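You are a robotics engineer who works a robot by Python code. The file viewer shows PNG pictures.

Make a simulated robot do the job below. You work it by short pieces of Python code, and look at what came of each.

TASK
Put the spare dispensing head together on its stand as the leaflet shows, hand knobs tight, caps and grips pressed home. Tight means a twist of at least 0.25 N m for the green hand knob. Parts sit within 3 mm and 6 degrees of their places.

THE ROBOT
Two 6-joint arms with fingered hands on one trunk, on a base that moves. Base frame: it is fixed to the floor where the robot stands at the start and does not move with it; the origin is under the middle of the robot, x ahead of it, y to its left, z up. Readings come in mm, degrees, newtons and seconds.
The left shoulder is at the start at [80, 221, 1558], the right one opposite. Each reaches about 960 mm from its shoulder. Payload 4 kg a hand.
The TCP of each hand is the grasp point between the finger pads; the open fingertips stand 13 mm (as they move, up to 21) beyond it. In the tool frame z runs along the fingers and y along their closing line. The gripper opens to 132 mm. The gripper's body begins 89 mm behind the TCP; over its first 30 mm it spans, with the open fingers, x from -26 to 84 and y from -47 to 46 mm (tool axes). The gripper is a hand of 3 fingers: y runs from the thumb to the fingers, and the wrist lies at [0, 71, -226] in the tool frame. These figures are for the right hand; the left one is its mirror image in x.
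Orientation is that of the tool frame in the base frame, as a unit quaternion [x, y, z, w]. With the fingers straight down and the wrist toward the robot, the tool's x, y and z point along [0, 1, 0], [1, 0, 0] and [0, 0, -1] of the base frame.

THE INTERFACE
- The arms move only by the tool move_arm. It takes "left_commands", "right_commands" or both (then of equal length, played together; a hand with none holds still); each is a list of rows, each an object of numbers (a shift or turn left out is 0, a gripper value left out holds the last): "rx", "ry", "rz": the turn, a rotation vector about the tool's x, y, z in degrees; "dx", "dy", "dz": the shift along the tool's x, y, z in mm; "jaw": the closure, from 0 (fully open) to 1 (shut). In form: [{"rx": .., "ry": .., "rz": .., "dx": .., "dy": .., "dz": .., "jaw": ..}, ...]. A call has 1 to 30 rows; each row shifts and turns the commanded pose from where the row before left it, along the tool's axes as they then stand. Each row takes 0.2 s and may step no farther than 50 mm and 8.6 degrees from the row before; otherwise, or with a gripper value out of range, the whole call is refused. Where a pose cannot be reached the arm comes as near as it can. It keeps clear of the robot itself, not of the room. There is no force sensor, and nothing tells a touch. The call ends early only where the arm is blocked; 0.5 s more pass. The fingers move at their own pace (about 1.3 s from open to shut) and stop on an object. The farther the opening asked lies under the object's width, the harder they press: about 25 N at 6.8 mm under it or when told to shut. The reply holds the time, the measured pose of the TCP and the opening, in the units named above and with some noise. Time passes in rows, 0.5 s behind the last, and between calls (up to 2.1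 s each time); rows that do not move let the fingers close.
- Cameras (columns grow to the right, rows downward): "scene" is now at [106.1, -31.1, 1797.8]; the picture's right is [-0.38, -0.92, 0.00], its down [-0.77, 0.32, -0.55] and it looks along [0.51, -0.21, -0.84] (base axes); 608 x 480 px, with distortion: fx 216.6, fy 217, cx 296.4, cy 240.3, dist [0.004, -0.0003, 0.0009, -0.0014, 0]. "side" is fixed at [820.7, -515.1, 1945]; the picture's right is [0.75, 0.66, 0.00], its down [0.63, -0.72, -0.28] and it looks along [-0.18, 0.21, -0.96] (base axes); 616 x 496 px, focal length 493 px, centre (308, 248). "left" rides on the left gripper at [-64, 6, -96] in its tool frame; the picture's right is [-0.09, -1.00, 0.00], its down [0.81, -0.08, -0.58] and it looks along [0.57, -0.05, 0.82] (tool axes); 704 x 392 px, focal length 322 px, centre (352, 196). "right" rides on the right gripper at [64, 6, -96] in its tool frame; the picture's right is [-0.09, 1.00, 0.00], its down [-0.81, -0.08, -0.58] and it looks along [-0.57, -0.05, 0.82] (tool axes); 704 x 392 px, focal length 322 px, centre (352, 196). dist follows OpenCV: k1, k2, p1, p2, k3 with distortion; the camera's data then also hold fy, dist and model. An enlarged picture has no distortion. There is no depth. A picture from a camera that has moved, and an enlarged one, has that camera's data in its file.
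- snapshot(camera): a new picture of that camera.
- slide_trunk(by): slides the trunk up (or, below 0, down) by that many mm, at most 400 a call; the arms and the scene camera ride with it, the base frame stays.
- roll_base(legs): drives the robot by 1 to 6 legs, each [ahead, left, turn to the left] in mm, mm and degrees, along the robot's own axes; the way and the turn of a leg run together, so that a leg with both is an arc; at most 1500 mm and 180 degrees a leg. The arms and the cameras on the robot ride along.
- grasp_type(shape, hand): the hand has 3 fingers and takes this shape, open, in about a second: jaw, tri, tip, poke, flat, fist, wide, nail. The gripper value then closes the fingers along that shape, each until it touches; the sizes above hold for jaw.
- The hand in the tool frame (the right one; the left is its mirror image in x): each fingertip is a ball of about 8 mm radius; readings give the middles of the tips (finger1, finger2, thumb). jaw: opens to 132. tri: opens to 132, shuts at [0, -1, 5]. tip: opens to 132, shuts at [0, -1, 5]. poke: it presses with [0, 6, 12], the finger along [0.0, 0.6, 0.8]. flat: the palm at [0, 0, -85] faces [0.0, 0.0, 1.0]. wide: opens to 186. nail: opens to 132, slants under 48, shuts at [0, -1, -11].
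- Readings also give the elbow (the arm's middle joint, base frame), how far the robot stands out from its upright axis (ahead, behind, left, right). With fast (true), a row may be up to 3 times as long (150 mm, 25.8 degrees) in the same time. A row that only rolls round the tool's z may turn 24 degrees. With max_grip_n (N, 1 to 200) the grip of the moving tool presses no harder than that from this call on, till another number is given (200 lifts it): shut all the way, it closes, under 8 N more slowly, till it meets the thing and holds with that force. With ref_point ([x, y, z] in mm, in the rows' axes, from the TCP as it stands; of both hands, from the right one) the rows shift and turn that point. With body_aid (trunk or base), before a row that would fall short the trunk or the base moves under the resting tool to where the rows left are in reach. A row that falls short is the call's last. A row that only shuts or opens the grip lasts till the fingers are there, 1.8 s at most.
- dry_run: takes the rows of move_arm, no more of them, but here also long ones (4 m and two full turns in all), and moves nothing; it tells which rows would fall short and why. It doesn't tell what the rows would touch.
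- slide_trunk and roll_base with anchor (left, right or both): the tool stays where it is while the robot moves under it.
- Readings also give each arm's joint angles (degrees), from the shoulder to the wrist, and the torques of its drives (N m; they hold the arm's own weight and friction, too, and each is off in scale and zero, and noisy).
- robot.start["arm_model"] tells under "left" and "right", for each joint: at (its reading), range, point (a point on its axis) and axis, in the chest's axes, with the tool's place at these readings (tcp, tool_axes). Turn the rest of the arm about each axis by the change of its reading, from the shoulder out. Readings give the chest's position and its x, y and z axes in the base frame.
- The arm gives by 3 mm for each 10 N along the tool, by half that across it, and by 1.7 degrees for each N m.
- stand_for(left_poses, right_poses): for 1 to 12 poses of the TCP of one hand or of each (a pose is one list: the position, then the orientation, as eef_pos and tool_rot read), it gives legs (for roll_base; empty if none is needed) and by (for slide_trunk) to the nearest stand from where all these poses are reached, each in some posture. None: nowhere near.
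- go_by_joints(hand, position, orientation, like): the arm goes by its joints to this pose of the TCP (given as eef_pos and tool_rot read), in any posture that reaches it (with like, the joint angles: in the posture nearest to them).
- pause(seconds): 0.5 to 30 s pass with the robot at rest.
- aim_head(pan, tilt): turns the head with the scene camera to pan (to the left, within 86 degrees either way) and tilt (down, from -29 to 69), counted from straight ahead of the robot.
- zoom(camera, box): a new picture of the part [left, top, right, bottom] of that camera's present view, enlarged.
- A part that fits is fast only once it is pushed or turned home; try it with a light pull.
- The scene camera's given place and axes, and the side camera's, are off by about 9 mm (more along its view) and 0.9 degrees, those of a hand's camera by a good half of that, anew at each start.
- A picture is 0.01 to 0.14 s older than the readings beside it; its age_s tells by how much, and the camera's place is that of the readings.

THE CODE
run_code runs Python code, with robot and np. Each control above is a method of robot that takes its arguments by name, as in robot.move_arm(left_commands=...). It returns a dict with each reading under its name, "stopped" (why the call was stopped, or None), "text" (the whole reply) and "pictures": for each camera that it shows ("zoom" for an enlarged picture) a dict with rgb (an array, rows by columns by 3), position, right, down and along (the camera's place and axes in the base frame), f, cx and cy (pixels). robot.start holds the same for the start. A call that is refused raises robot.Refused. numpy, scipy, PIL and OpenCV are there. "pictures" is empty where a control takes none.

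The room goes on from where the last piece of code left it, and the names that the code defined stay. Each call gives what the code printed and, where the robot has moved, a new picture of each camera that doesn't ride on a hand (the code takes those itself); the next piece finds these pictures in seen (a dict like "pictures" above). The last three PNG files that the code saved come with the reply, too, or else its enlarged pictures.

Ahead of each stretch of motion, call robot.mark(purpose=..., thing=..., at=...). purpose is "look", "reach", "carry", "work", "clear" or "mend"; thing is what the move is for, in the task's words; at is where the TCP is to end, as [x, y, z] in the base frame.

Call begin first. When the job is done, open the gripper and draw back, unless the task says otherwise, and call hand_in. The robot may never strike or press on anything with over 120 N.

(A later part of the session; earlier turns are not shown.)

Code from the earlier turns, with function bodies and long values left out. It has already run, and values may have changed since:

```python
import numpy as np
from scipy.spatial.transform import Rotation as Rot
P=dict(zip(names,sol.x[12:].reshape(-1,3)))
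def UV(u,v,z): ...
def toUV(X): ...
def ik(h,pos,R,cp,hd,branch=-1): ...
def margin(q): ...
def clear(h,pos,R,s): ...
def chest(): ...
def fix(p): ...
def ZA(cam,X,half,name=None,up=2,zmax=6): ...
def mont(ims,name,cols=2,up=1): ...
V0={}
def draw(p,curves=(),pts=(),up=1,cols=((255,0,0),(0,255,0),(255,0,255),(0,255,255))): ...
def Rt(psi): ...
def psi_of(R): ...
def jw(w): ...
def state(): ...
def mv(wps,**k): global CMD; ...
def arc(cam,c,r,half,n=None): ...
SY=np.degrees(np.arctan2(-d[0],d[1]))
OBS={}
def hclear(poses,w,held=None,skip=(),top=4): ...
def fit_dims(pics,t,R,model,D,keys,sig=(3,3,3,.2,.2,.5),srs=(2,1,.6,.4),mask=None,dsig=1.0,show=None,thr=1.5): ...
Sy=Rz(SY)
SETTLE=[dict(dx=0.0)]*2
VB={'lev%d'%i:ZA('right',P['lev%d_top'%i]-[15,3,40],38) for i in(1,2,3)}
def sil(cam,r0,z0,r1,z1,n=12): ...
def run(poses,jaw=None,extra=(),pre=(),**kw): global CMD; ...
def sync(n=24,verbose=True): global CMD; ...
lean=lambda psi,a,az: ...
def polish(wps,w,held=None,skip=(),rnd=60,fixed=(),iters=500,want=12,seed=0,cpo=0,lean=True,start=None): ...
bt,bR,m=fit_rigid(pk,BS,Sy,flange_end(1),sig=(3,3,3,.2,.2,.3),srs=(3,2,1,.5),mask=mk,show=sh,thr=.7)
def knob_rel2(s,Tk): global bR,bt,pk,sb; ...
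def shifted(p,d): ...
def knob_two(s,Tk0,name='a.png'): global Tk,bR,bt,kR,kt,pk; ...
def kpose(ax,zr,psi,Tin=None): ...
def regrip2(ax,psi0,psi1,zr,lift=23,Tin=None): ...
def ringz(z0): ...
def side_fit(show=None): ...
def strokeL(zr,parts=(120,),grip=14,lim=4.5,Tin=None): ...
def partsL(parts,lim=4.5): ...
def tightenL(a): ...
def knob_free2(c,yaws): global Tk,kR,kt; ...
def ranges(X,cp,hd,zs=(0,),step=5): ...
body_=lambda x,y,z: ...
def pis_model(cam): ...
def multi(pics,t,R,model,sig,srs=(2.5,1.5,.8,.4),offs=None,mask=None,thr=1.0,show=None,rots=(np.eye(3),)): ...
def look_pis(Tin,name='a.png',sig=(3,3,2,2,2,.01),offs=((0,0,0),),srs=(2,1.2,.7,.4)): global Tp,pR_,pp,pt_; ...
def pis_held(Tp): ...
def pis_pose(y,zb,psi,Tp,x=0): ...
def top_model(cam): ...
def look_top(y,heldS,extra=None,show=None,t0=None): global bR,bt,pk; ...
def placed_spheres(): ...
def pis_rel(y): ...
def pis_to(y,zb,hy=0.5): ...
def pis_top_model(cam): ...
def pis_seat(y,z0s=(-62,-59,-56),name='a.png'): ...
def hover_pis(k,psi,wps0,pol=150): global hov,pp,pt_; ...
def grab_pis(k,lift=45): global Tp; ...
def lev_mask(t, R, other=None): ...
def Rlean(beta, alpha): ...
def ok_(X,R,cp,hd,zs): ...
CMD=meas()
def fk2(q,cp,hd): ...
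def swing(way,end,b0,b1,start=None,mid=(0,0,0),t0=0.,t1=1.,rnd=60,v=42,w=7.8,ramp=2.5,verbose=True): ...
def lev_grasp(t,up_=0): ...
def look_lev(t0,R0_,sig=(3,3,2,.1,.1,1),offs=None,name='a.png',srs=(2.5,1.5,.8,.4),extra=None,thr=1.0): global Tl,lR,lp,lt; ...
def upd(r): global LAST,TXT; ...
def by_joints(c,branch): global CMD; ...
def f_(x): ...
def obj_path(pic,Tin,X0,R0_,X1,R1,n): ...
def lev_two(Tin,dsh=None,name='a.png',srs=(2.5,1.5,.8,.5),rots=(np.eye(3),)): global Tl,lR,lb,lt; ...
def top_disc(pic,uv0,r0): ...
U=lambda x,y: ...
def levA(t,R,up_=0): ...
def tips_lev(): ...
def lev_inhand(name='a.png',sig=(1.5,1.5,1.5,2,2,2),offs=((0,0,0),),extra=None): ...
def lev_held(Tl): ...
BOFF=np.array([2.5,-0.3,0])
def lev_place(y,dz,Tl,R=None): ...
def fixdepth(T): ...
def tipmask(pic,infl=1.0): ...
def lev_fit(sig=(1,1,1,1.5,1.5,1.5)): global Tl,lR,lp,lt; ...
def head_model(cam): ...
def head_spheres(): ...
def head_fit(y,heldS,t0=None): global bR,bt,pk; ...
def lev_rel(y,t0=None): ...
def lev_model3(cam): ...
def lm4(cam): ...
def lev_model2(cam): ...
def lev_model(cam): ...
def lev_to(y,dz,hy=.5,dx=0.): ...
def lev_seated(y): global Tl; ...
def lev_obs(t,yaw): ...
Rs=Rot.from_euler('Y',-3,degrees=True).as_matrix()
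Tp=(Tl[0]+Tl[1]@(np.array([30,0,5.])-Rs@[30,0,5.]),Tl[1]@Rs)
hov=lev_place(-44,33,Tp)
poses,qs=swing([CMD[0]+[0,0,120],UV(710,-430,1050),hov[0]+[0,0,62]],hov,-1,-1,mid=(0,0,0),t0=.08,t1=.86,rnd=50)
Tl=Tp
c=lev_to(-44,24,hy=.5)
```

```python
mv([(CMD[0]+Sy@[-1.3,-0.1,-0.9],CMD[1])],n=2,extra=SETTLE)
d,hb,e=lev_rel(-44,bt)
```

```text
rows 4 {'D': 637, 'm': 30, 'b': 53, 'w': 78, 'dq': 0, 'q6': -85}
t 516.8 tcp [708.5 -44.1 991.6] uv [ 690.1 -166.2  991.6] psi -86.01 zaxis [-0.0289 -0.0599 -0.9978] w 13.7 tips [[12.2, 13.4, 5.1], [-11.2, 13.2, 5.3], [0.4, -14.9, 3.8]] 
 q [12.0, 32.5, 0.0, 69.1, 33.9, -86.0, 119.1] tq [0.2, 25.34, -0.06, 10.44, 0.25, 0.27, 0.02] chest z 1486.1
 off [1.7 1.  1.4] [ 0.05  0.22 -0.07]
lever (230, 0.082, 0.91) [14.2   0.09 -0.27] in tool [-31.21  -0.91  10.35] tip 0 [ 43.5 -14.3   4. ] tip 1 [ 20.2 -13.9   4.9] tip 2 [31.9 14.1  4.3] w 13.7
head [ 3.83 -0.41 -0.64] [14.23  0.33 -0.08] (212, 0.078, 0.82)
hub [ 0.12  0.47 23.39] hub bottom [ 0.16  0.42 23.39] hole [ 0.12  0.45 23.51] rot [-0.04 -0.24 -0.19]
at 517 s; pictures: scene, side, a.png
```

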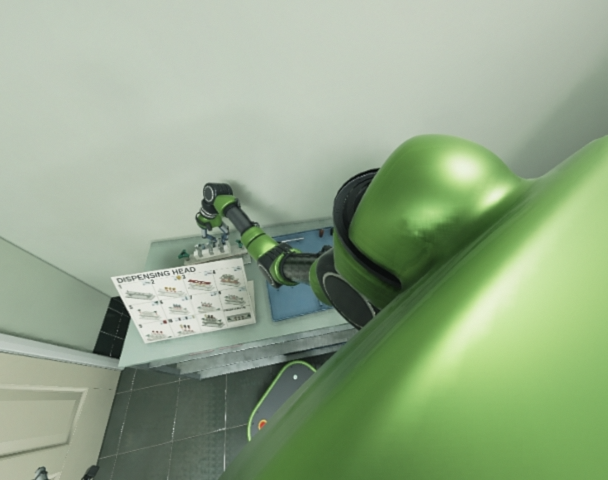

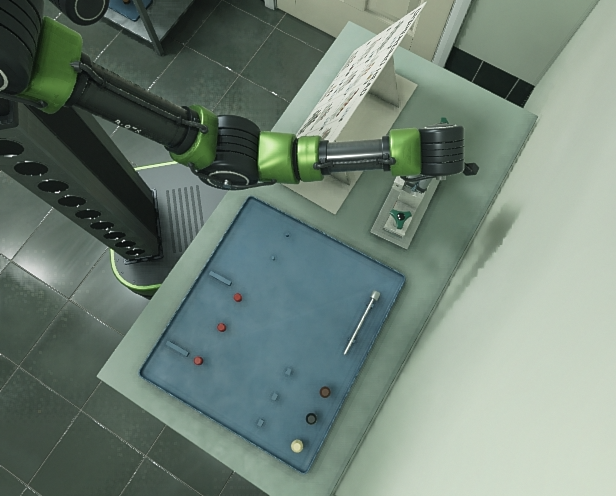

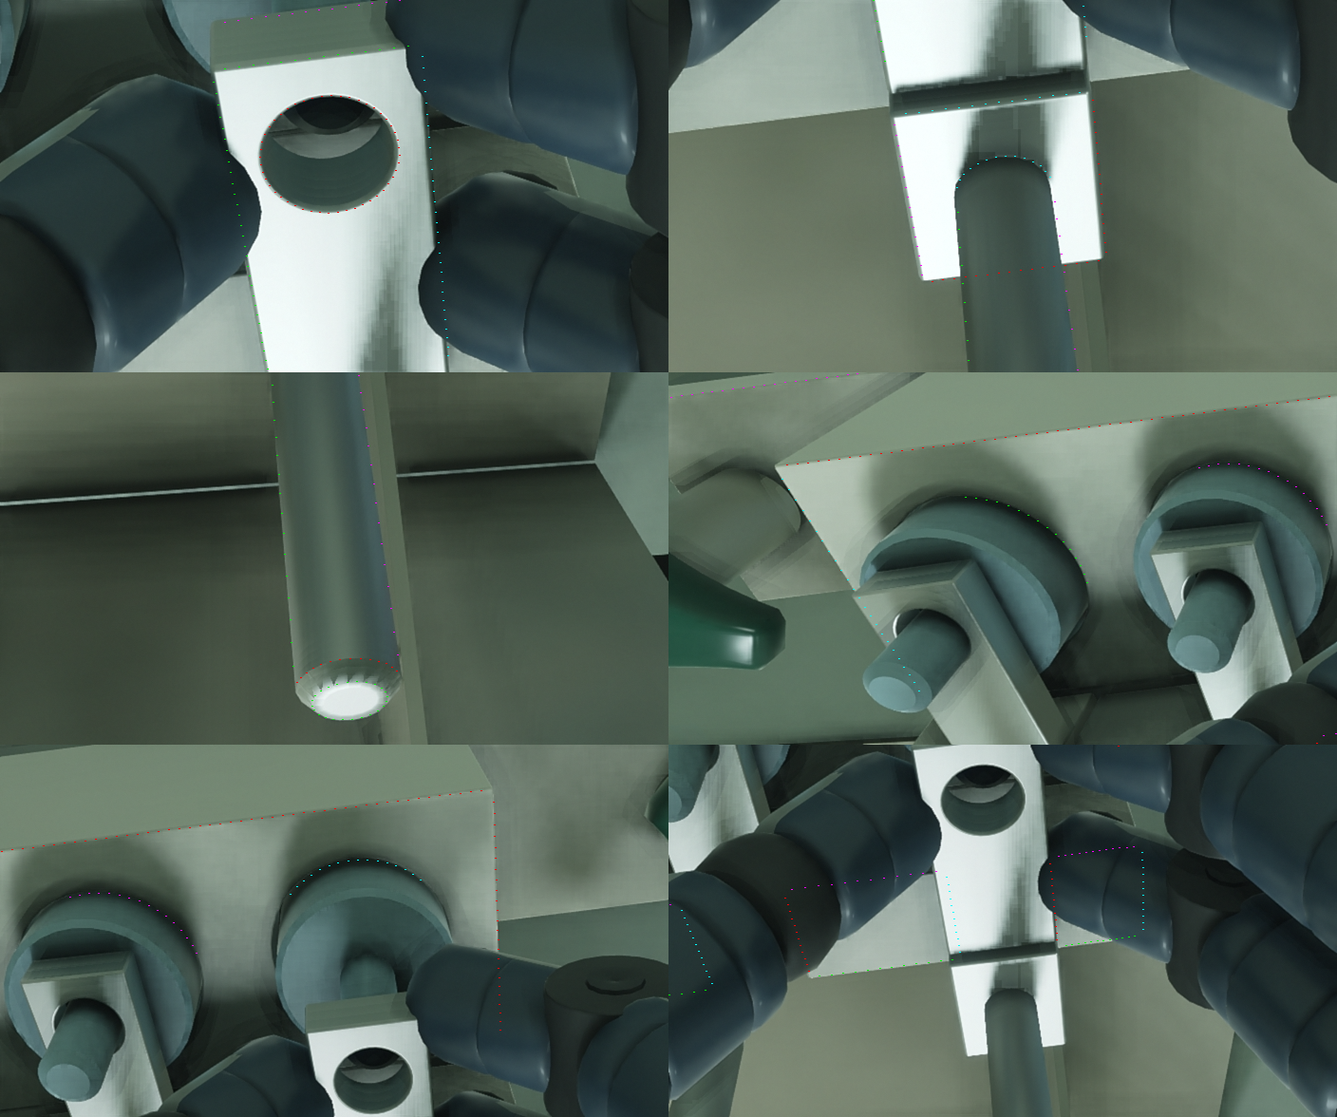

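```python
mv([(CMD[0]+Sy@[0.2,0,-5],CMD[1])],n=3,extra=SETTLE)
d,hb,e=lev_rel(-44,bt)
```

```text
rows 5 {'D': 639, 'm': 30, 'b': 52, 'w': 79, 'dq': 0, 'q6': -85}
t 517.9 tcp [707.4 -44.  984. ] uv [ 689.1 -165.9  984. ] psi -85.9 zaxis [-0.0289 -0.0599 -0.9978] w 13.7 tips [[12.2, 13.4, 5.1], [-11.2, 13.2, 5.3], [0.4, -14.9, 3.8]] 
 q [12.0, 32.3, 0.0, 68.3, 34.0, -85.3, 118.5] tq [0.26, 25.19, -0.13, 10.48, 0.25, 0.3, 0.02] chest z 1486.1
 off [ 0.4  1.  -1.2] [0.05 0.23 0.04]
lever (236, 0.081, 0.88) [14.11  0.26 -0.23] in tool [-31.24  -0.95  10.34] tip 0 [ 43.6 -14.3   4.1] tip 1 [ 20.2 -14.    4.9] tip 2 [32.  14.1  4.4] w 13.7
head [ 5.24  1.25 -0.25] [14.15  0.29  0.  ] (205, 0.091, 0.85)
hub [-0.53  0.05 16.3 ] hub bottom [-0.49  0.04 16.3 ] hole [-0.54  0.02 16.44] rot [-0.04 -0.03 -0.23]
at 518 s; pictures: scene, side, a.png
```

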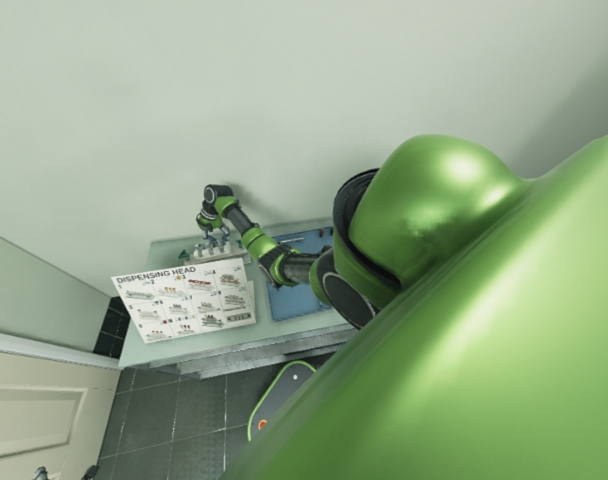

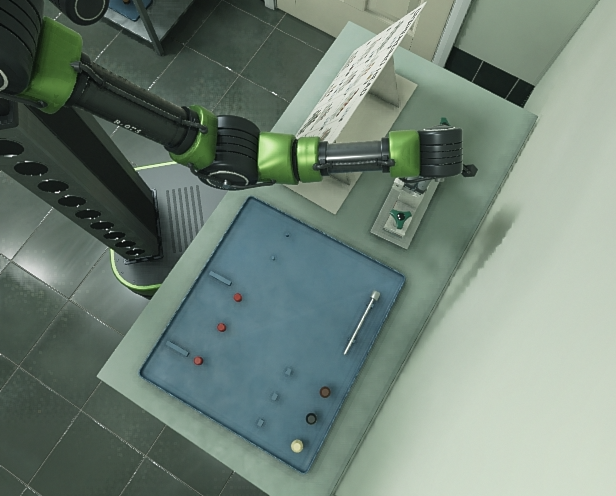

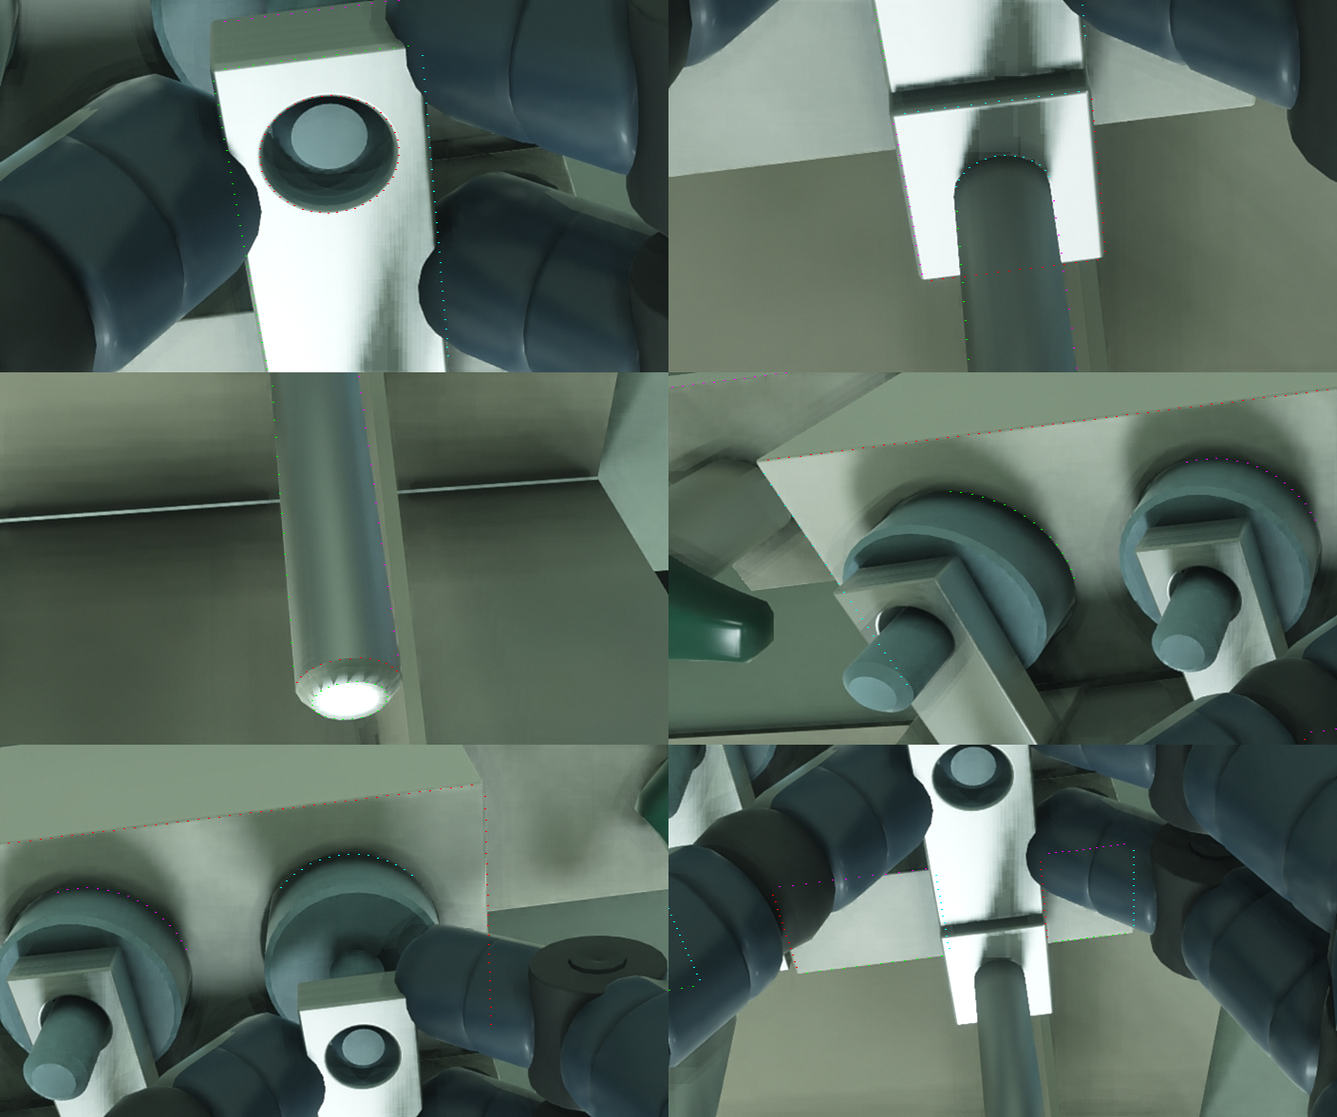

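```python
mv([(CMD[0]+Sy@[0.3,0.1,-9.8],CMD[1])],n=4,extra=[dict(dx=0.)])
robot.mark(purpose='clear',thing='third lever',at=[float(x) for x in CMD[0]+[0,0,70]])
upd(robot.move_arm(right_commands=[dict(jaw=jw(21))])); state()
d,hb,e=lev_seated(-44)
```

```text
rows 5 {'D': 644, 'm': 31, 'b': 49, 'w': 79, 'dq': 1, 'q6': -84}
t 519.0 tcp [707.6 -42.9 975.7] uv [ 689.5 -164.9  975.7] psi -86.01 zaxis [-0.0289 -0.0599 -0.9978] w 14.1 tips [[12.2, 13.4, 5.1], [-11.2, 13.2, 5.3], [0.4, -14.9, 3.8]] 
 q [12.0, 32.4, 0.0, 66.7, 34.1, -83.9, 117.7] tq [0.68, 25.58, -0.05, 10.3, 0.32, 0.32, -0.01] chest z 1486.1
 off [0.4 2.  0.3] [ 0.05  0.22 -0.07]
t 520.2 tcp [707.6 -43.1 975.9] uv [ 689.4 -165.1  975.9] psi -86.01 zaxis [-0.0289 -0.0599 -0.9978] w 20.9 tips [[11.6, 17.9, 5.7], [-11.8, 18.2, 4.6], [-0.7, -17.6, 3.8]] 
 q [12.0, 32.4, 0.0, 66.7, 34.1, -84.0, 117.6] tq [0.21, 25.44, -0.08, 9.88, 0.2, 0.26, 0.0] chest z 1486.1
lever (245, 0.083, 0.82) [14.   -0.17  0.15] in tool [-30.27  -1.24  17.03] tip 0 [ 42.2 -18.8  10.6] tip 1 [ 18.9 -18.9  12.6] tip 2 [30.1 16.8 11.3] w 20.9
head [ 4.72  0.34 -0.18] [14.27  0.09 -0.03] (253, 0.101, 0.79)
hub [0.69 0.31 0.34] hub bottom [0.65 0.26 0.34] hole [0.69 0.14 0.23] rot [-0.27 -0.26  0.18]
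at 520 s; pictures: scene, side, a.png
```

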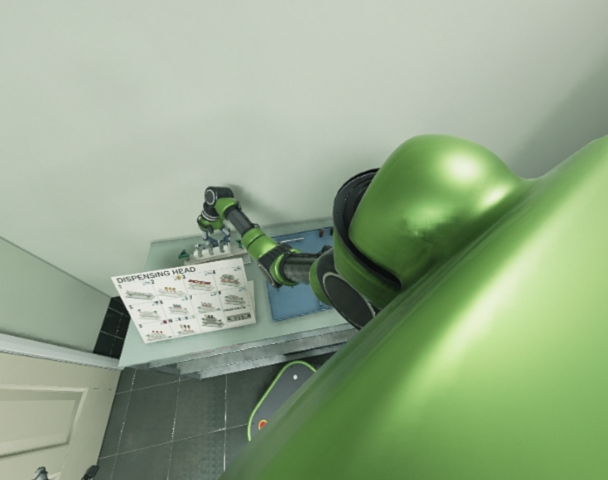

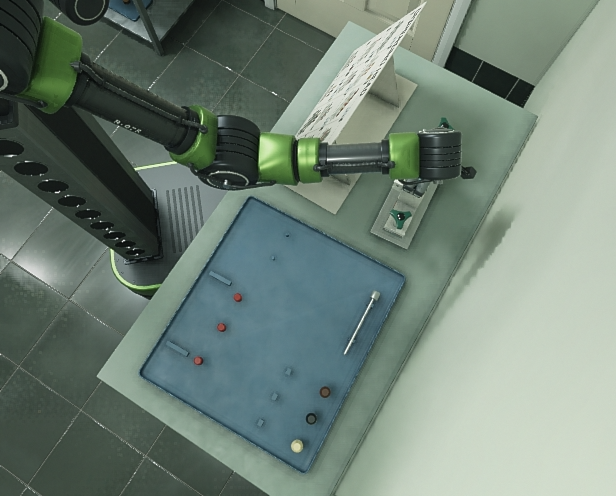

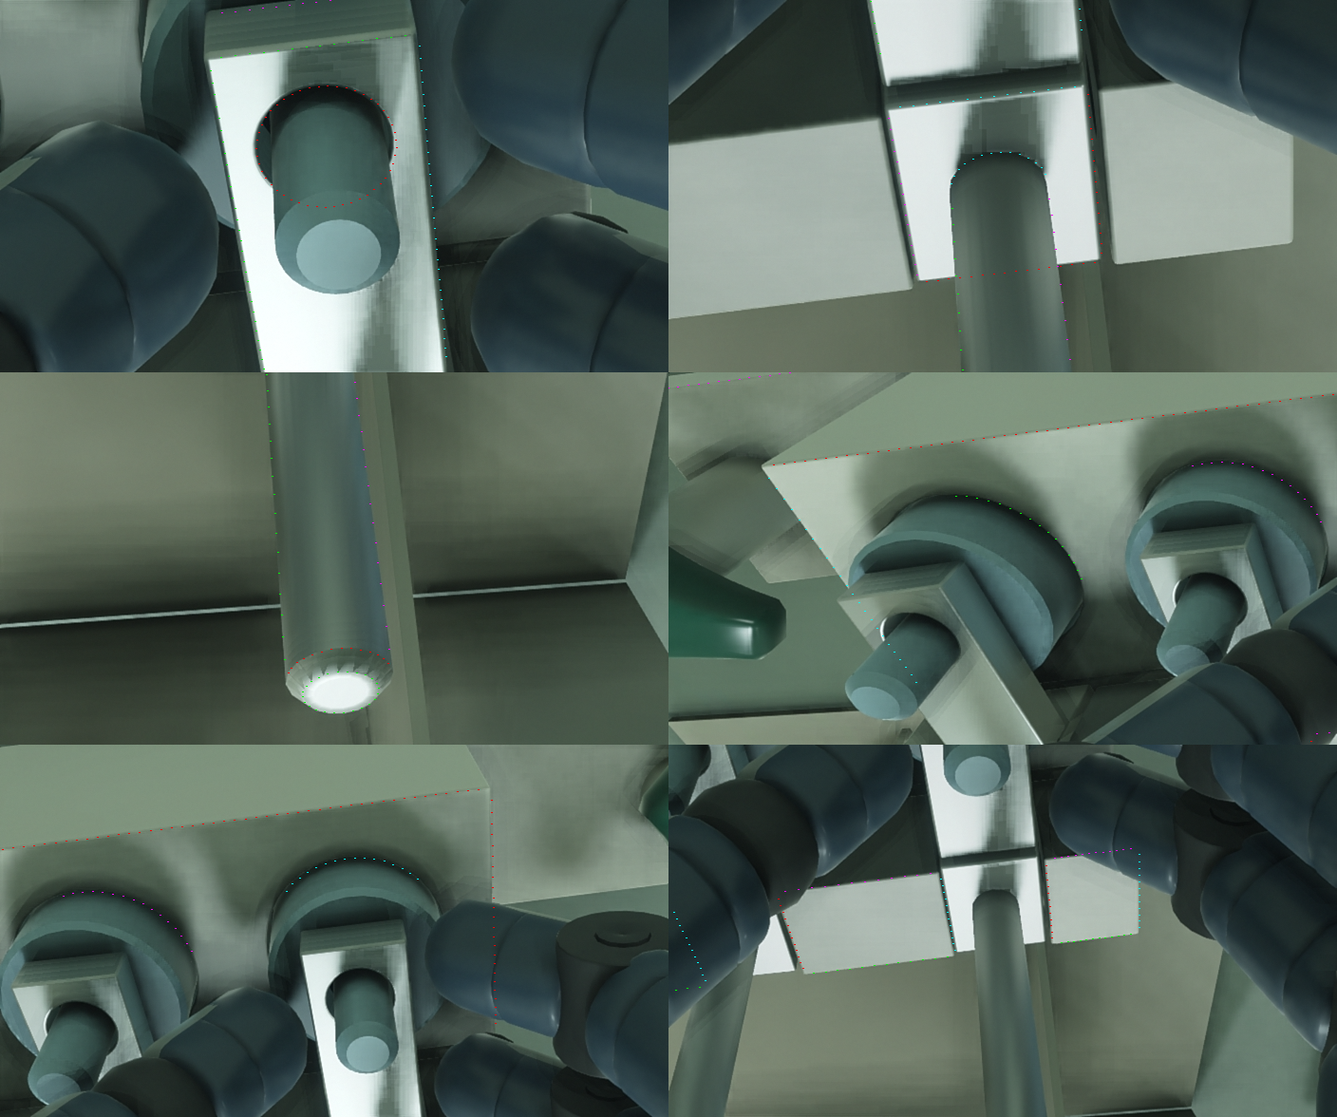

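```python
LEVD=[44,0,-44]
OBS['lR']=lev_obs(body_(-36,-44,11.1)+Sy@BOFF,SY)
print(V0.keys(),VB.keys(),P.keys())
pm=(P['pin_head']+P['pin_tip'])/2 if 'pin_tip' in P else None
print({k:np.round(v,1) for k,v in P.items() if 'pin' in k})
a=ZA('side',[800,-300,838],50); b=ZA('side',[815,-375,838],50)
mont([V0['pin'],VB['pinh'],VB['pin'],a,b],'a.png',2,1)
for k,p in (('V0',V0['pin']),('VBh',VB['pinh']),('VB',VB['pin'])): print(k,p['position'],p['along'],p['f'])
```

```text
dict_keys(['noz1', 'noz2', 'noz3', 'body_b1', 'body_b2', 'body_b3', 'body_h1', 'gask_b3', 'gask_h2', 'cap1', 'pis3', 'lev', 'pin', 'lug', 'pis3b', 'pis3c', 'black', 'lev1']) dict_keys(['lev1', 'lev2', 'lev3', 'pis3', 'pinh', 'pin', 'brown', 'black', 'cream']) dict_keys(['bBL', 'bBR', 'bTL', 'bTR', 'black', 'body_b1', 'body_b2', 'body_b3', 'body_h1', 'brown', 'cLfar', 'cLnear', 'cRfar', 'cRnear', 'cap1', 'cap2', 'cap3', 'cream', 'gask_b1', 'gask_b2', 'gask_b3', 'gask_h1', 'gask_h2', 'hL', 'hM', 'hR', 'knob1', 'knob2', 'lev1_top', 'lev2_hole', 'lev2_top', 'lev3_hole', 'lev3_top', 'noz1', 'noz2', 'noz3', 'pin_head', 'pin_tip', 'pis1_top', 'pis2_top', 'pis3_top', 'studL', 'studR', 'tabFL', 'tabFR', 'tray1', 'tray2', 'tray3', 'tray4'])
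{'pin_head': array([ 790.8, -263.7,  838.1]), 'pin_tip': array([ 822.8, -407. ,  836.6])}
V0 [ 586.5 -309.4 1082.6] [ 0.4449 -0.3593 -0.8204] 1008.3
VBh [ 609.  -479.6 1055.2] [ 0.5714  0.0716 -0.8175] 1935.8
VB [ 609.  -479.6 1055.2] [ 0.5714  0.0716 -0.8175] 1209.1
at 520 s; pictures: a.png
```

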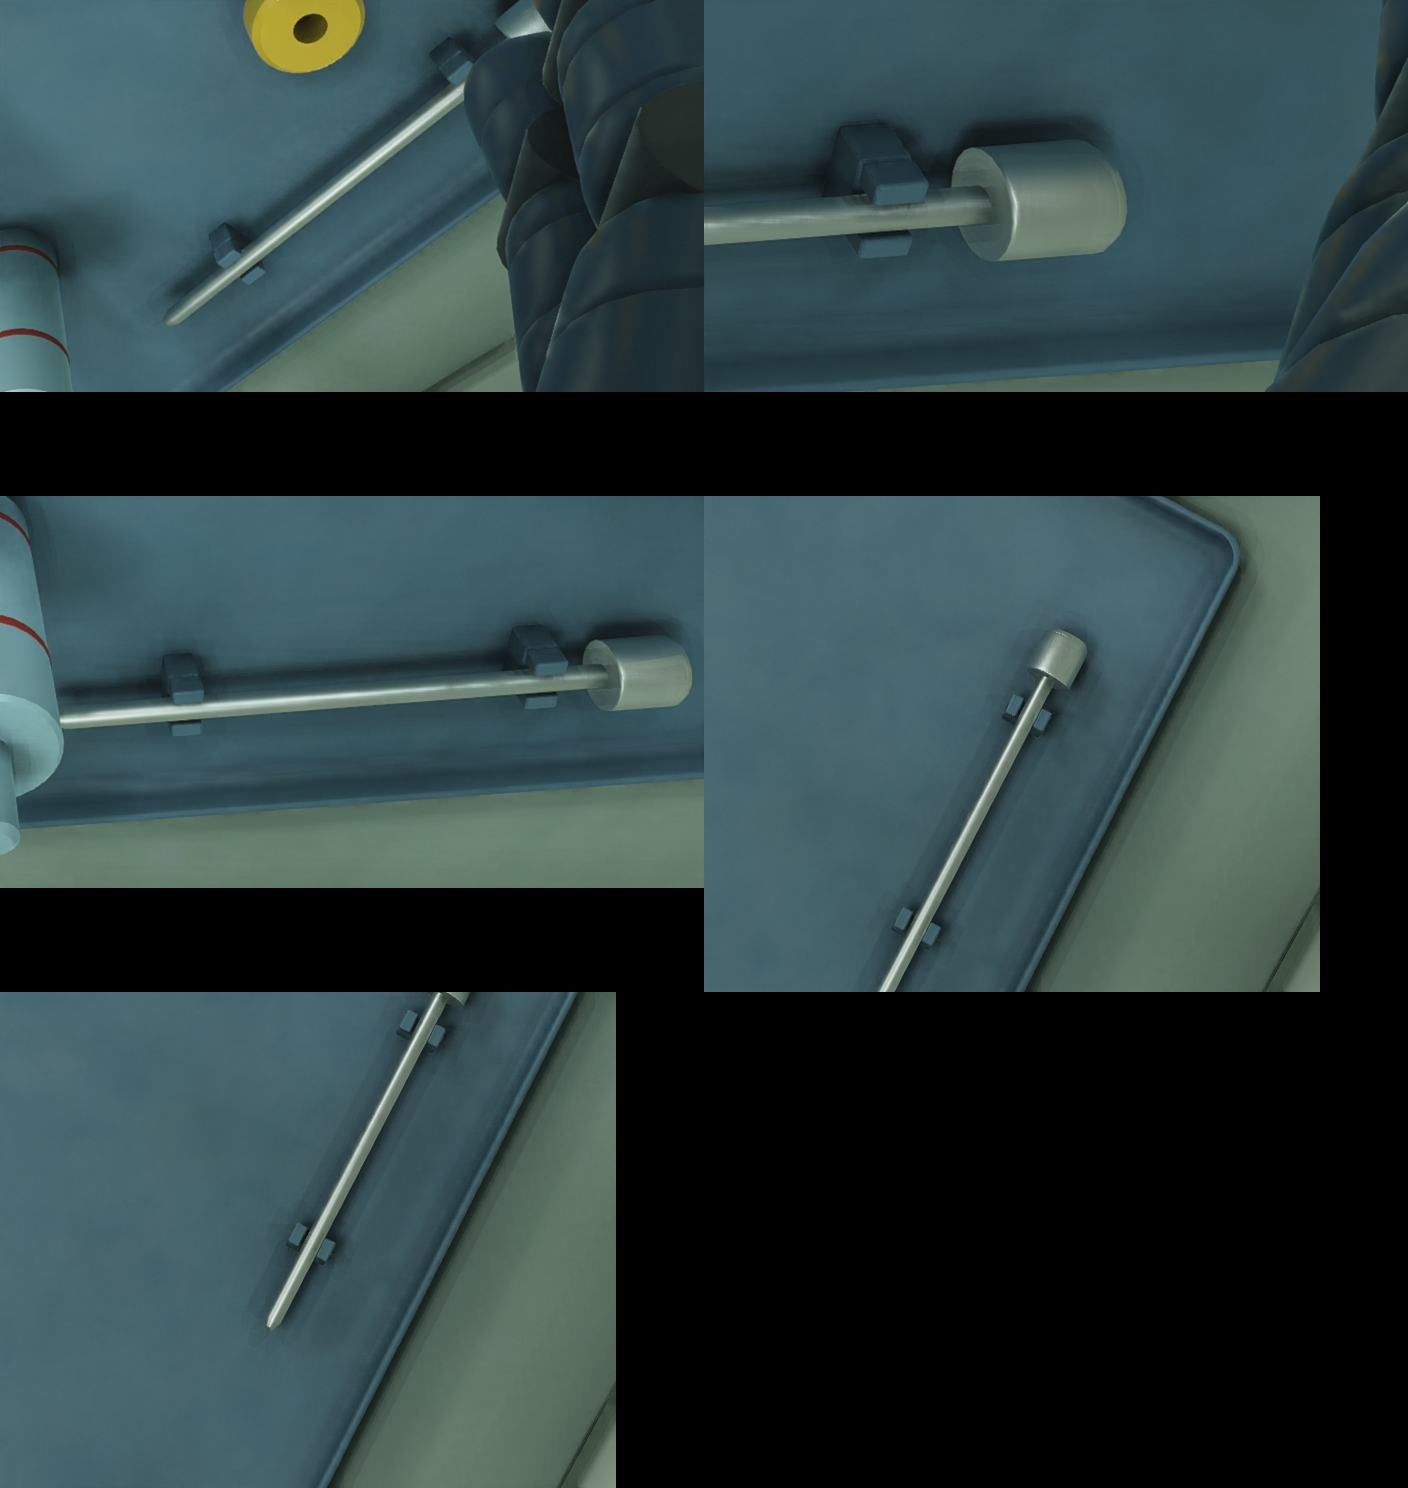

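```python
print(robot.start['arm_model']['right'])
cp,hd=chest(); print(cp,hd)
Xp=P['pin_head']+(P['pin_tip']-P['pin_head'])/np.linalg.norm(P['pin_tip']-P['pin_head'])*42+[0,0,4]
for dz in(-150,-75,0,75,150,225,300):
    for b in(-1,1):
        s=ik('right',Xp,Rt(2.6),cp+[0,0,dz],hd,b)
        if s is None: print(dz,b,None); continue
        print(dz,b,round(s['D']),s['q'].round(0),round(margin(s['q'])),np.round(clear('right',Xp,Rt(2.6),s)))
```

```text
{'at': [56.32, 12.15, 0.0, 78.99, -35.09, -111.78, -63.63], 'range': [[-107.0, 107.0], [-66.0, 124.0], [0.0, 0.0], [2.0, 147.0], [-164.0, 164.0], [-115.0, 115.0], [-172.0, 172.0]], 'point': [[75.8, -219.4, 104.1], [76.0, -219.4, 0.5], [89.5, -239.2, -109.4], [141.3, -316.3, -357.8], [202.5, -408.0, -393.4], [331.4, -601.5, -388.3], [286.6, -601.6, -442.1]], 'axis': [[0.0025, -0.0009, -1.0], [-0.8322, -0.5545, -0.0016], [0.0, 0.0, 0.0], [-0.8322, -0.5545, -0.0016], [0.5543, -0.832, 0.022], [-0.6887, -0.4437, 0.5735], [-0.6397, -0.0006, -0.7687]], 'slides': [False, False, False, False, False, False, False], 'tcp': [261.6, -601.7, -614.2], 'tool_axes': [[0.0, 1.0, -0.0008], [1.0, 0.0, 0.0041], [0.0041, -0.0008, -1.0]]}
[  65.7 -394.5 1486.1] 51.749127175533104
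-150 -1 668 [  34.   39.   56.    4. -135.    7.] -20 [141. -12.]
-150 1 668 [  34.   39.   56. -176.  135. -173.] -20 [141. -12.]
-75 -1 702 [  34.   42.   39.    4. -121.    5.] -6 [142. -12.]
-75 1 702 [  34.   42.   39. -176.  121. -175.] -12 [142. -12.]
0 -1 None
0 1 None
75 -1 None
75 1 None
150 -1 None
150 1 None
225 -1 None
225 1 None
300 -1 None
300 1 None
at 520 s; pictures: none, as the robot has not moved
```

```python
def Rpin(psi,a):
    # hand upright at psi, then leaned by a about its x so that the fingers point toward +y side
    return Rt(psi)@Rot.from_euler('X',-a,degrees=True).as_matrix()
print(Rpin(2.6,10)[:,2])
for a in(6,8,10,12,15):
  for dz in(-100,-80,-60,-40,-20,0):
    o=[]
    for z in (0,45):
        s=ik('right',Xp+[0,0,z],Rpin(2.6,a),cp+[0,0,dz],hd,-1)
        o.append(None if s is None else (round(s['D']),s['q'].round(0).tolist(),round(margin(s['q'])),np.round(clear('right',Xp,Rpin(2.6,a),s)).tolist()))
    print(a,dz,o)
PD=dict(rs=3.,Ls=140.,tl=7.,rt=1.5,rh=8.,Lh=19.,ch=2.)
def pin_model(cam):
    D=PD; C=[]
    C+=sil(cam,D['rs'],2 if cam[2]>0 else 12,D['rs'],D['Ls']-D['tl']-1,70)
    C+=sil(cam,D['rs'],D['Ls']-D['tl'],D['rt'],D['Ls'],8)
    C+=sil(cam,D['rh'],-D['Lh']+D['ch']+1,D['rh'],-1,12)
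    C+=[arc(cam,(0,0,0),D['rh'],70,20)]
    if cam[2]>5: C+=[arc(cam,(0,0,0),D['rh'],-60,16)]
    C+=[arc(cam,(0,0,-D['Lh']+D['ch']),D['rh'],70,20)]
    C+=[arc(cam,(0,0,D['Ls']),D['rt'],70,8)]
    return C
ax=P['pin_tip']-P['pin_head']; ax[2]=0; ax/=np.linalg.norm(ax)
Rp0=np.stack([np.array([0,0,1.]),np.cross(ax,[0,0,1.]),ax],1)
for p in (VB['pin'],VB['pinh'],V0['pin']): p['cam']='right'
sh=[draw(p,[P['pin_head']+ax*9+C@Rp0.T for C in pin_model(Rp0.T@(fix(p)['position']-P['pin_head']-ax*9))]) for p in (VB['pin'],VB['pinh'],V0['pin'],a_:=ZA('side',[805,-335,838],85))]
mont(sh,'a.png',2,1)
```

```text
Traceback (most recent call last):
  File "code225", line 27
SyntaxError: assignment expression cannot be used in a comprehension iterable expression
at 520 s; pictures: none, as the robot has not moved
```

```python
def Rpin(psi,a):
    # hand upright at psi, then leaned by a about its x so that the fingers point toward +y side
    return Rt(psi)@Rot.from_euler('X',-a,degrees=True).as_matrix()
print(Rpin(2.6,10)[:,2])
for a in(6,8,10,12,15):
  for dz in(-100,-80,-60,-40,-20,0):
    o=[]
    for z in (0,45):
        s=ik('right',Xp+[0,0,z],Rpin(2.6,a),cp+[0,0,dz],hd,-1)
        o.append(None if s is None else (round(s['D']),s['q'].round(0).tolist(),round(margin(s['q'])),np.round(clear('right',Xp,Rpin(2.6,a),s)).tolist()))
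    print(a,dz,o)
PD=dict(rs=3.,Ls=140.,tl=7.,rt=1.5,rh=8.,Lh=19.,ch=2.)
def pin_model(cam):
    D=PD; C=[]
    C+=sil(cam,D['rs'],2 if cam[2]>0 else 12,D['rs'],D['Ls']-D['tl']-1,70)
    C+=sil(cam,D['rs'],D['Ls']-D['tl'],D['rt'],D['Ls'],8)
    C+=sil(cam,D['rh'],-D['Lh']+D['ch']+1,D['rh'],-1,12)
    C+=[arc(cam,(0,0,0),D['rh'],70,20)]
    if cam[2]>5: C+=[arc(cam,(0,0,0),D['rh'],-60,16)]
    C+=[arc(cam,(0,0,-D['Lh']+D['ch']),D['rh'],70,20)]
    C+=[arc(cam,(0,0,D['Ls']),D['rt'],70,8)]
    return C
ax=P['pin_tip']-P['pin_head']; ax[2]=0; ax/=np.linalg.norm(ax)
Rp0=np.stack([np.array([0,0,1.]),np.cross(ax,[0,0,1.]),ax],1)
for p in (VB['pin'],VB['pinh'],V0['pin']): p['cam']='right'
ps=ZA('side',[805,-335,838],85)
sh=[draw(p,[P['pin_head']+ax*9+C@Rp0.T for C in pin_model(Rp0.T@(fix(p)['position']-P['pin_head']-ax*9))]) for p in (VB['pin'],VB['pinh'],V0['pin'],ps)]
mont(sh,'a.png',2,1)
```

```text
[ 0.16947938  0.03782102 -0.98480775]
6 -100 [(666, [34.0, 35.0, 57.0, 3.0, -126.0, 6.0], -11, [138.0, 12.0]), (646, [34.0, 34.0, 65.0, 4.0, -133.0, 7.0], -18, [138.0, 12.0])]
6 -80 [(676, [34.0, 35.0, 53.0, 3.0, -122.0, 6.0], -7, [138.0, 12.0]), (655, [34.0, 34.0, 62.0, 4.0, -130.0, 6.0], -15, [138.0, 12.0])]
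6 -60 [(686, [34.0, 36.0, 48.0, 3.0, -118.0, 6.0], -3, [138.0, 12.0]), (664, [34.0, 34.0, 58.0, 3.0, -127.0, 6.0], -12, [139.0, 12.0])]
6 -40 [(696, [34.0, 37.0, 42.0, 3.0, -114.0, 5.0], 1, [140.0, 12.0]), (673, [34.0, 35.0, 54.0, 3.0, -123.0, 6.0], -8, [141.0, 12.0])]
6 -20 [(707, [34.0, 39.0, 35.0, 3.0, -108.0, 5.0], 7, [145.0, 12.0]), (683, [34.0, 36.0, 50.0, 3.0, -119.0, 6.0], -4, [145.0, 12.0])]
6 0 [(718, [34.0, 44.0, 22.0, 3.0, -100.0, 5.0], 15, [155.0, 12.0]), (693, [34.0, 37.0, 44.0, 3.0, -115.0, 5.0], 0, [150.0, 12.0])]
8 -100 [(658, [34.0, 33.0, 60.0, 3.0, -125.0, 6.0], -10, [138.0, 20.0]), (638, [34.0, 33.0, 68.0, 4.0, -133.0, 7.0], -18, [137.0, 20.0])]
8 -80 [(668, [34.0, 33.0, 57.0, 3.0, -122.0, 6.0], -7, [137.0, 20.0]), (647, [34.0, 33.0, 65.0, 3.0, -129.0, 6.0], -14, [137.0, 20.0])]
8 -60 [(678, [34.0, 34.0, 52.0, 3.0, -118.0, 6.0], -3, [137.0, 20.0]), (656, [34.0, 33.0, 61.0, 3.0, -126.0, 6.0], -11, [138.0, 20.0])]
8 -40 [(689, [34.0, 35.0, 47.0, 3.0, -114.0, 5.0], 1, [138.0, 20.0]), (665, [34.0, 33.0, 58.0, 3.0, -123.0, 6.0], -8, [140.0, 20.0])]
8 -20 [(700, [34.0, 37.0, 40.0, 3.0, -109.0, 5.0], 6, [142.0, 20.0]), (675, [34.0, 34.0, 53.0, 3.0, -119.0, 6.0], -4, [143.0, 20.0])]
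8 0 [(711, [34.0, 39.0, 31.0, 3.0, -103.0, 5.0], 12, [148.0, 20.0]), (686, [34.0, 35.0, 48.0, 3.0, -115.0, 5.0], 0, [147.0, 20.0])]
10 -100 [(650, [34.0, 31.0, 63.0, 3.0, -124.0, 6.0], -9, [138.0, 28.0]), (630, [34.0, 32.0, 70.0, 3.0, -132.0, 7.0], -17, [137.0, 28.0])]
10 -80 [(660, [34.0, 31.0, 60.0, 3.0, -121.0, 6.0], -6, [137.0, 28.0]), (639, [34.0, 31.0, 67.0, 3.0, -129.0, 6.0], -14, [137.0, 28.0])]
10 -60 [(670, [34.0, 32.0, 55.0, 3.0, -117.0, 6.0], -2, [137.0, 28.0]), (648, [34.0, 31.0, 64.0, 3.0, -125.0, 6.0], -10, [137.0, 28.0])]
10 -40 [(681, [34.0, 33.0, 51.0, 3.0, -113.0, 5.0], 2, [137.0, 28.0]), (658, [34.0, 31.0, 61.0, 3.0, -122.0, 6.0], -7, [139.0, 28.0])]
10 -20 [(692, [34.0, 34.0, 45.0, 3.0, -109.0, 5.0], 6, [140.0, 28.0]), (668, [34.0, 32.0, 57.0, 3.0, -118.0, 6.0], -3, [141.0, 28.0])]
10 0 [(704, [34.0, 36.0, 38.0, 3.0, -104.0, 5.0], 11, [144.0, 28.0]), (678, [34.0, 33.0, 52.0, 3.0, -114.0, 6.0], 1, [145.0, 28.0])]
12 -100 [(643, [34.0, 30.0, 66.0, 3.0, -124.0, 6.0], -9, [138.0, 36.0]), (622, [34.0, 30.0, 73.0, 3.0, -131.0, 7.0], -16, [137.0, 36.0])]
12 -80 [(653, [34.0, 30.0, 63.0, 3.0, -120.0, 6.0], -5, [138.0, 36.0]), (631, [34.0, 30.0, 70.0, 3.0, -128.0, 6.0], -13, [137.0, 36.0])]
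12 -60 [(663, [34.0, 30.0, 59.0, 3.0, -117.0, 6.0], -2, [137.0, 36.0]), (640, [34.0, 30.0, 67.0, 3.0, -124.0, 6.0], -9, [137.0, 36.0])]
12 -40 [(674, [34.0, 31.0, 54.0, 3.0, -113.0, 6.0], 2, [137.0, 36.0]), (650, [34.0, 30.0, 63.0, 3.0, -121.0, 6.0], -6, [138.0, 36.0])]
12 -20 [(685, [34.0, 32.0, 49.0, 3.0, -109.0, 5.0], 6, [139.0, 36.0]), (660, [34.0, 30.0, 60.0, 3.0, -118.0, 6.0], -3, [140.0, 36.0])]
12 0 [(696, [34.0, 34.0, 42.0, 2.0, -104.0, 5.0], 11, [142.0, 36.0]), (671, [34.0, 31.0, 55.0, 3.0, -114.0, 6.0], 1, [144.0, 36.0])]
15 -100 [(632, [34.0, 27.0, 70.0, 3.0, -122.0, 6.0], -7, [139.0, 48.0]), (611, [34.0, 28.0, 76.0, 3.0, -129.0, 7.0], -14, [137.0, 48.0])]
15 -80 [(642, [34.0, 27.0, 67.0, 3.0, -119.0, 6.0], -4, [138.0, 48.0]), (620, [34.0, 28.0, 74.0, 3.0, -126.0, 6.0], -11, [137.0, 48.0])]
15 -60 [(652, [34.0, 28.0, 63.0, 2.0, -115.0, 6.0], 0, [138.0, 48.0]), (629, [34.0, 27.0, 71.0, 3.0, -123.0, 6.0], -8, [137.0, 48.0])]
15 -40 [(663, [34.0, 28.0, 59.0, 2.0, -112.0, 6.0], 3, [138.0, 48.0]), (639, [34.0, 27.0, 67.0, 3.0, -120.0, 6.0], -5, [138.0, 48.0])]
15 -20 [(674, [34.0, 29.0, 54.0, 2.0, -108.0, 5.0], 7, [138.0, 48.0]), (649, [34.0, 28.0, 64.0, 2.0, -116.0, 6.0], -1, [140.0, 48.0])]
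15 0 [(686, [34.0, 30.0, 48.0, 2.0, -103.0, 5.0], 12, [141.0, 48.0]), (660, [34.0, 28.0, 60.0, 2.0, -113.0, 6.0], 2, [143.0, 48.0])]
at 520 s; pictures: a.png
```

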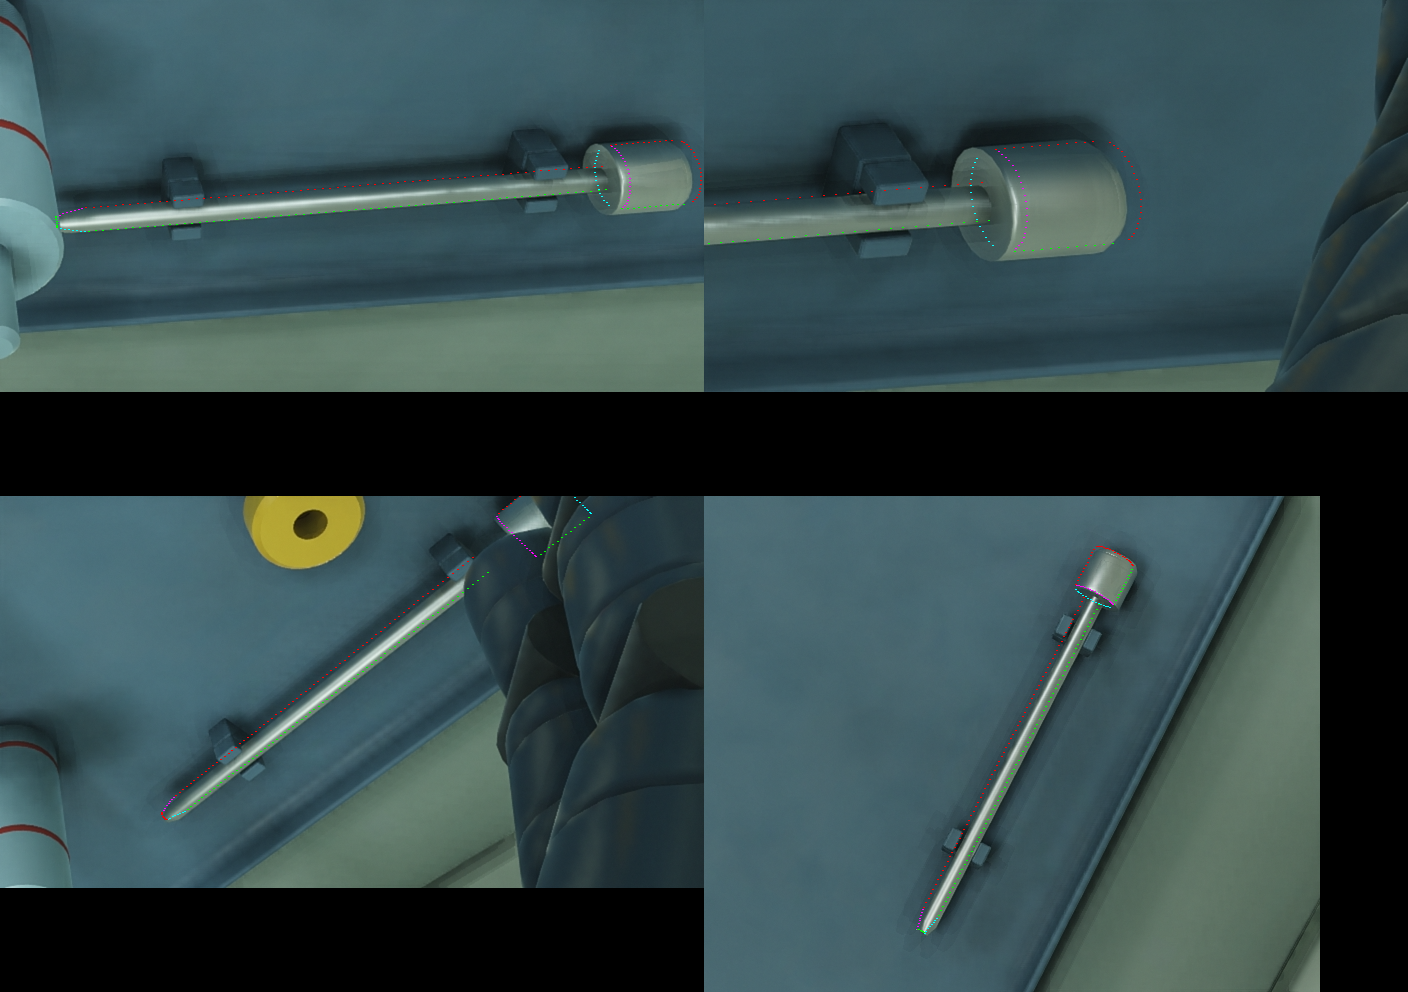

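```python
PD.update(rs=2.9,rh=8.8,Lh=19)
t0=P['pin_head']+ax*7.5+[1.2,0.3,0]; sh=[]
def pmask(t,R):
    def m(q,X):
        s=(X-t)@R[:,2]; return ~(((s>8)&(s<22))|((s>100)&(s<118)))
    return m
tt,RR,m=fit_dims([VB['pin'],VB['pinh']],t0,Rp0,pin_model,PD,['rs','rh','Lh','ch'],sig=(3,3,.3,.1,.1,1),mask=pmask(t0,Rp0),show=sh,dsig=2)
print(tt,RR[:,2],m,PD)
tt2,RR2,m=fit_dims([ps,ZA('side',[800,-290,838],30),ZA('side',[818,-390,838],30)],tt,RR,pin_model,PD2:=PD,['Ls','tl','rt'],sig=(3,3,.3,.1,.1,1),mask=pmask(t0,Rp0),show=sh,dsig=2,srs=(3,2,1,.6))
print(tt2,RR2[:,2],m,PD)
mont(sh,'a.png',2,1)
```

```text
{'rs': 1.81, 'rh': 7.69, 'Lh': 19.3, 'ch': 1.7}
[ 793.46338422 -271.16593532  839.31445629] [ 0.21600219 -0.97639083 -0.00200302] (195, 0.038, 0.9) {'rs': 1.8130613780067157, 'Ls': 140.0, 'tl': 7.0, 'rt': 1.5, 'rh': 7.694335730296393, 'Lh': 19.29641117783555, 'ch': 1.7035504498295309}
{'Ls': 139.11, 'tl': 18.29, 'rt': 0.87}
[ 795.55832041 -272.50267549  839.3641692 ] [ 0.20282445 -0.97921355  0.0017531 ] (311, 0.146, 0.57) {'rs': 1.8130613780067157, 'Ls': 139.11174537283907, 'tl': 18.294576234570865, 'rt': 0.8740199132751424, 'rh': 7.694335730296393, 'Lh': 19.29641117783555, 'ch': 1.7035504498295309}
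at 520 s; pictures: a.png
```

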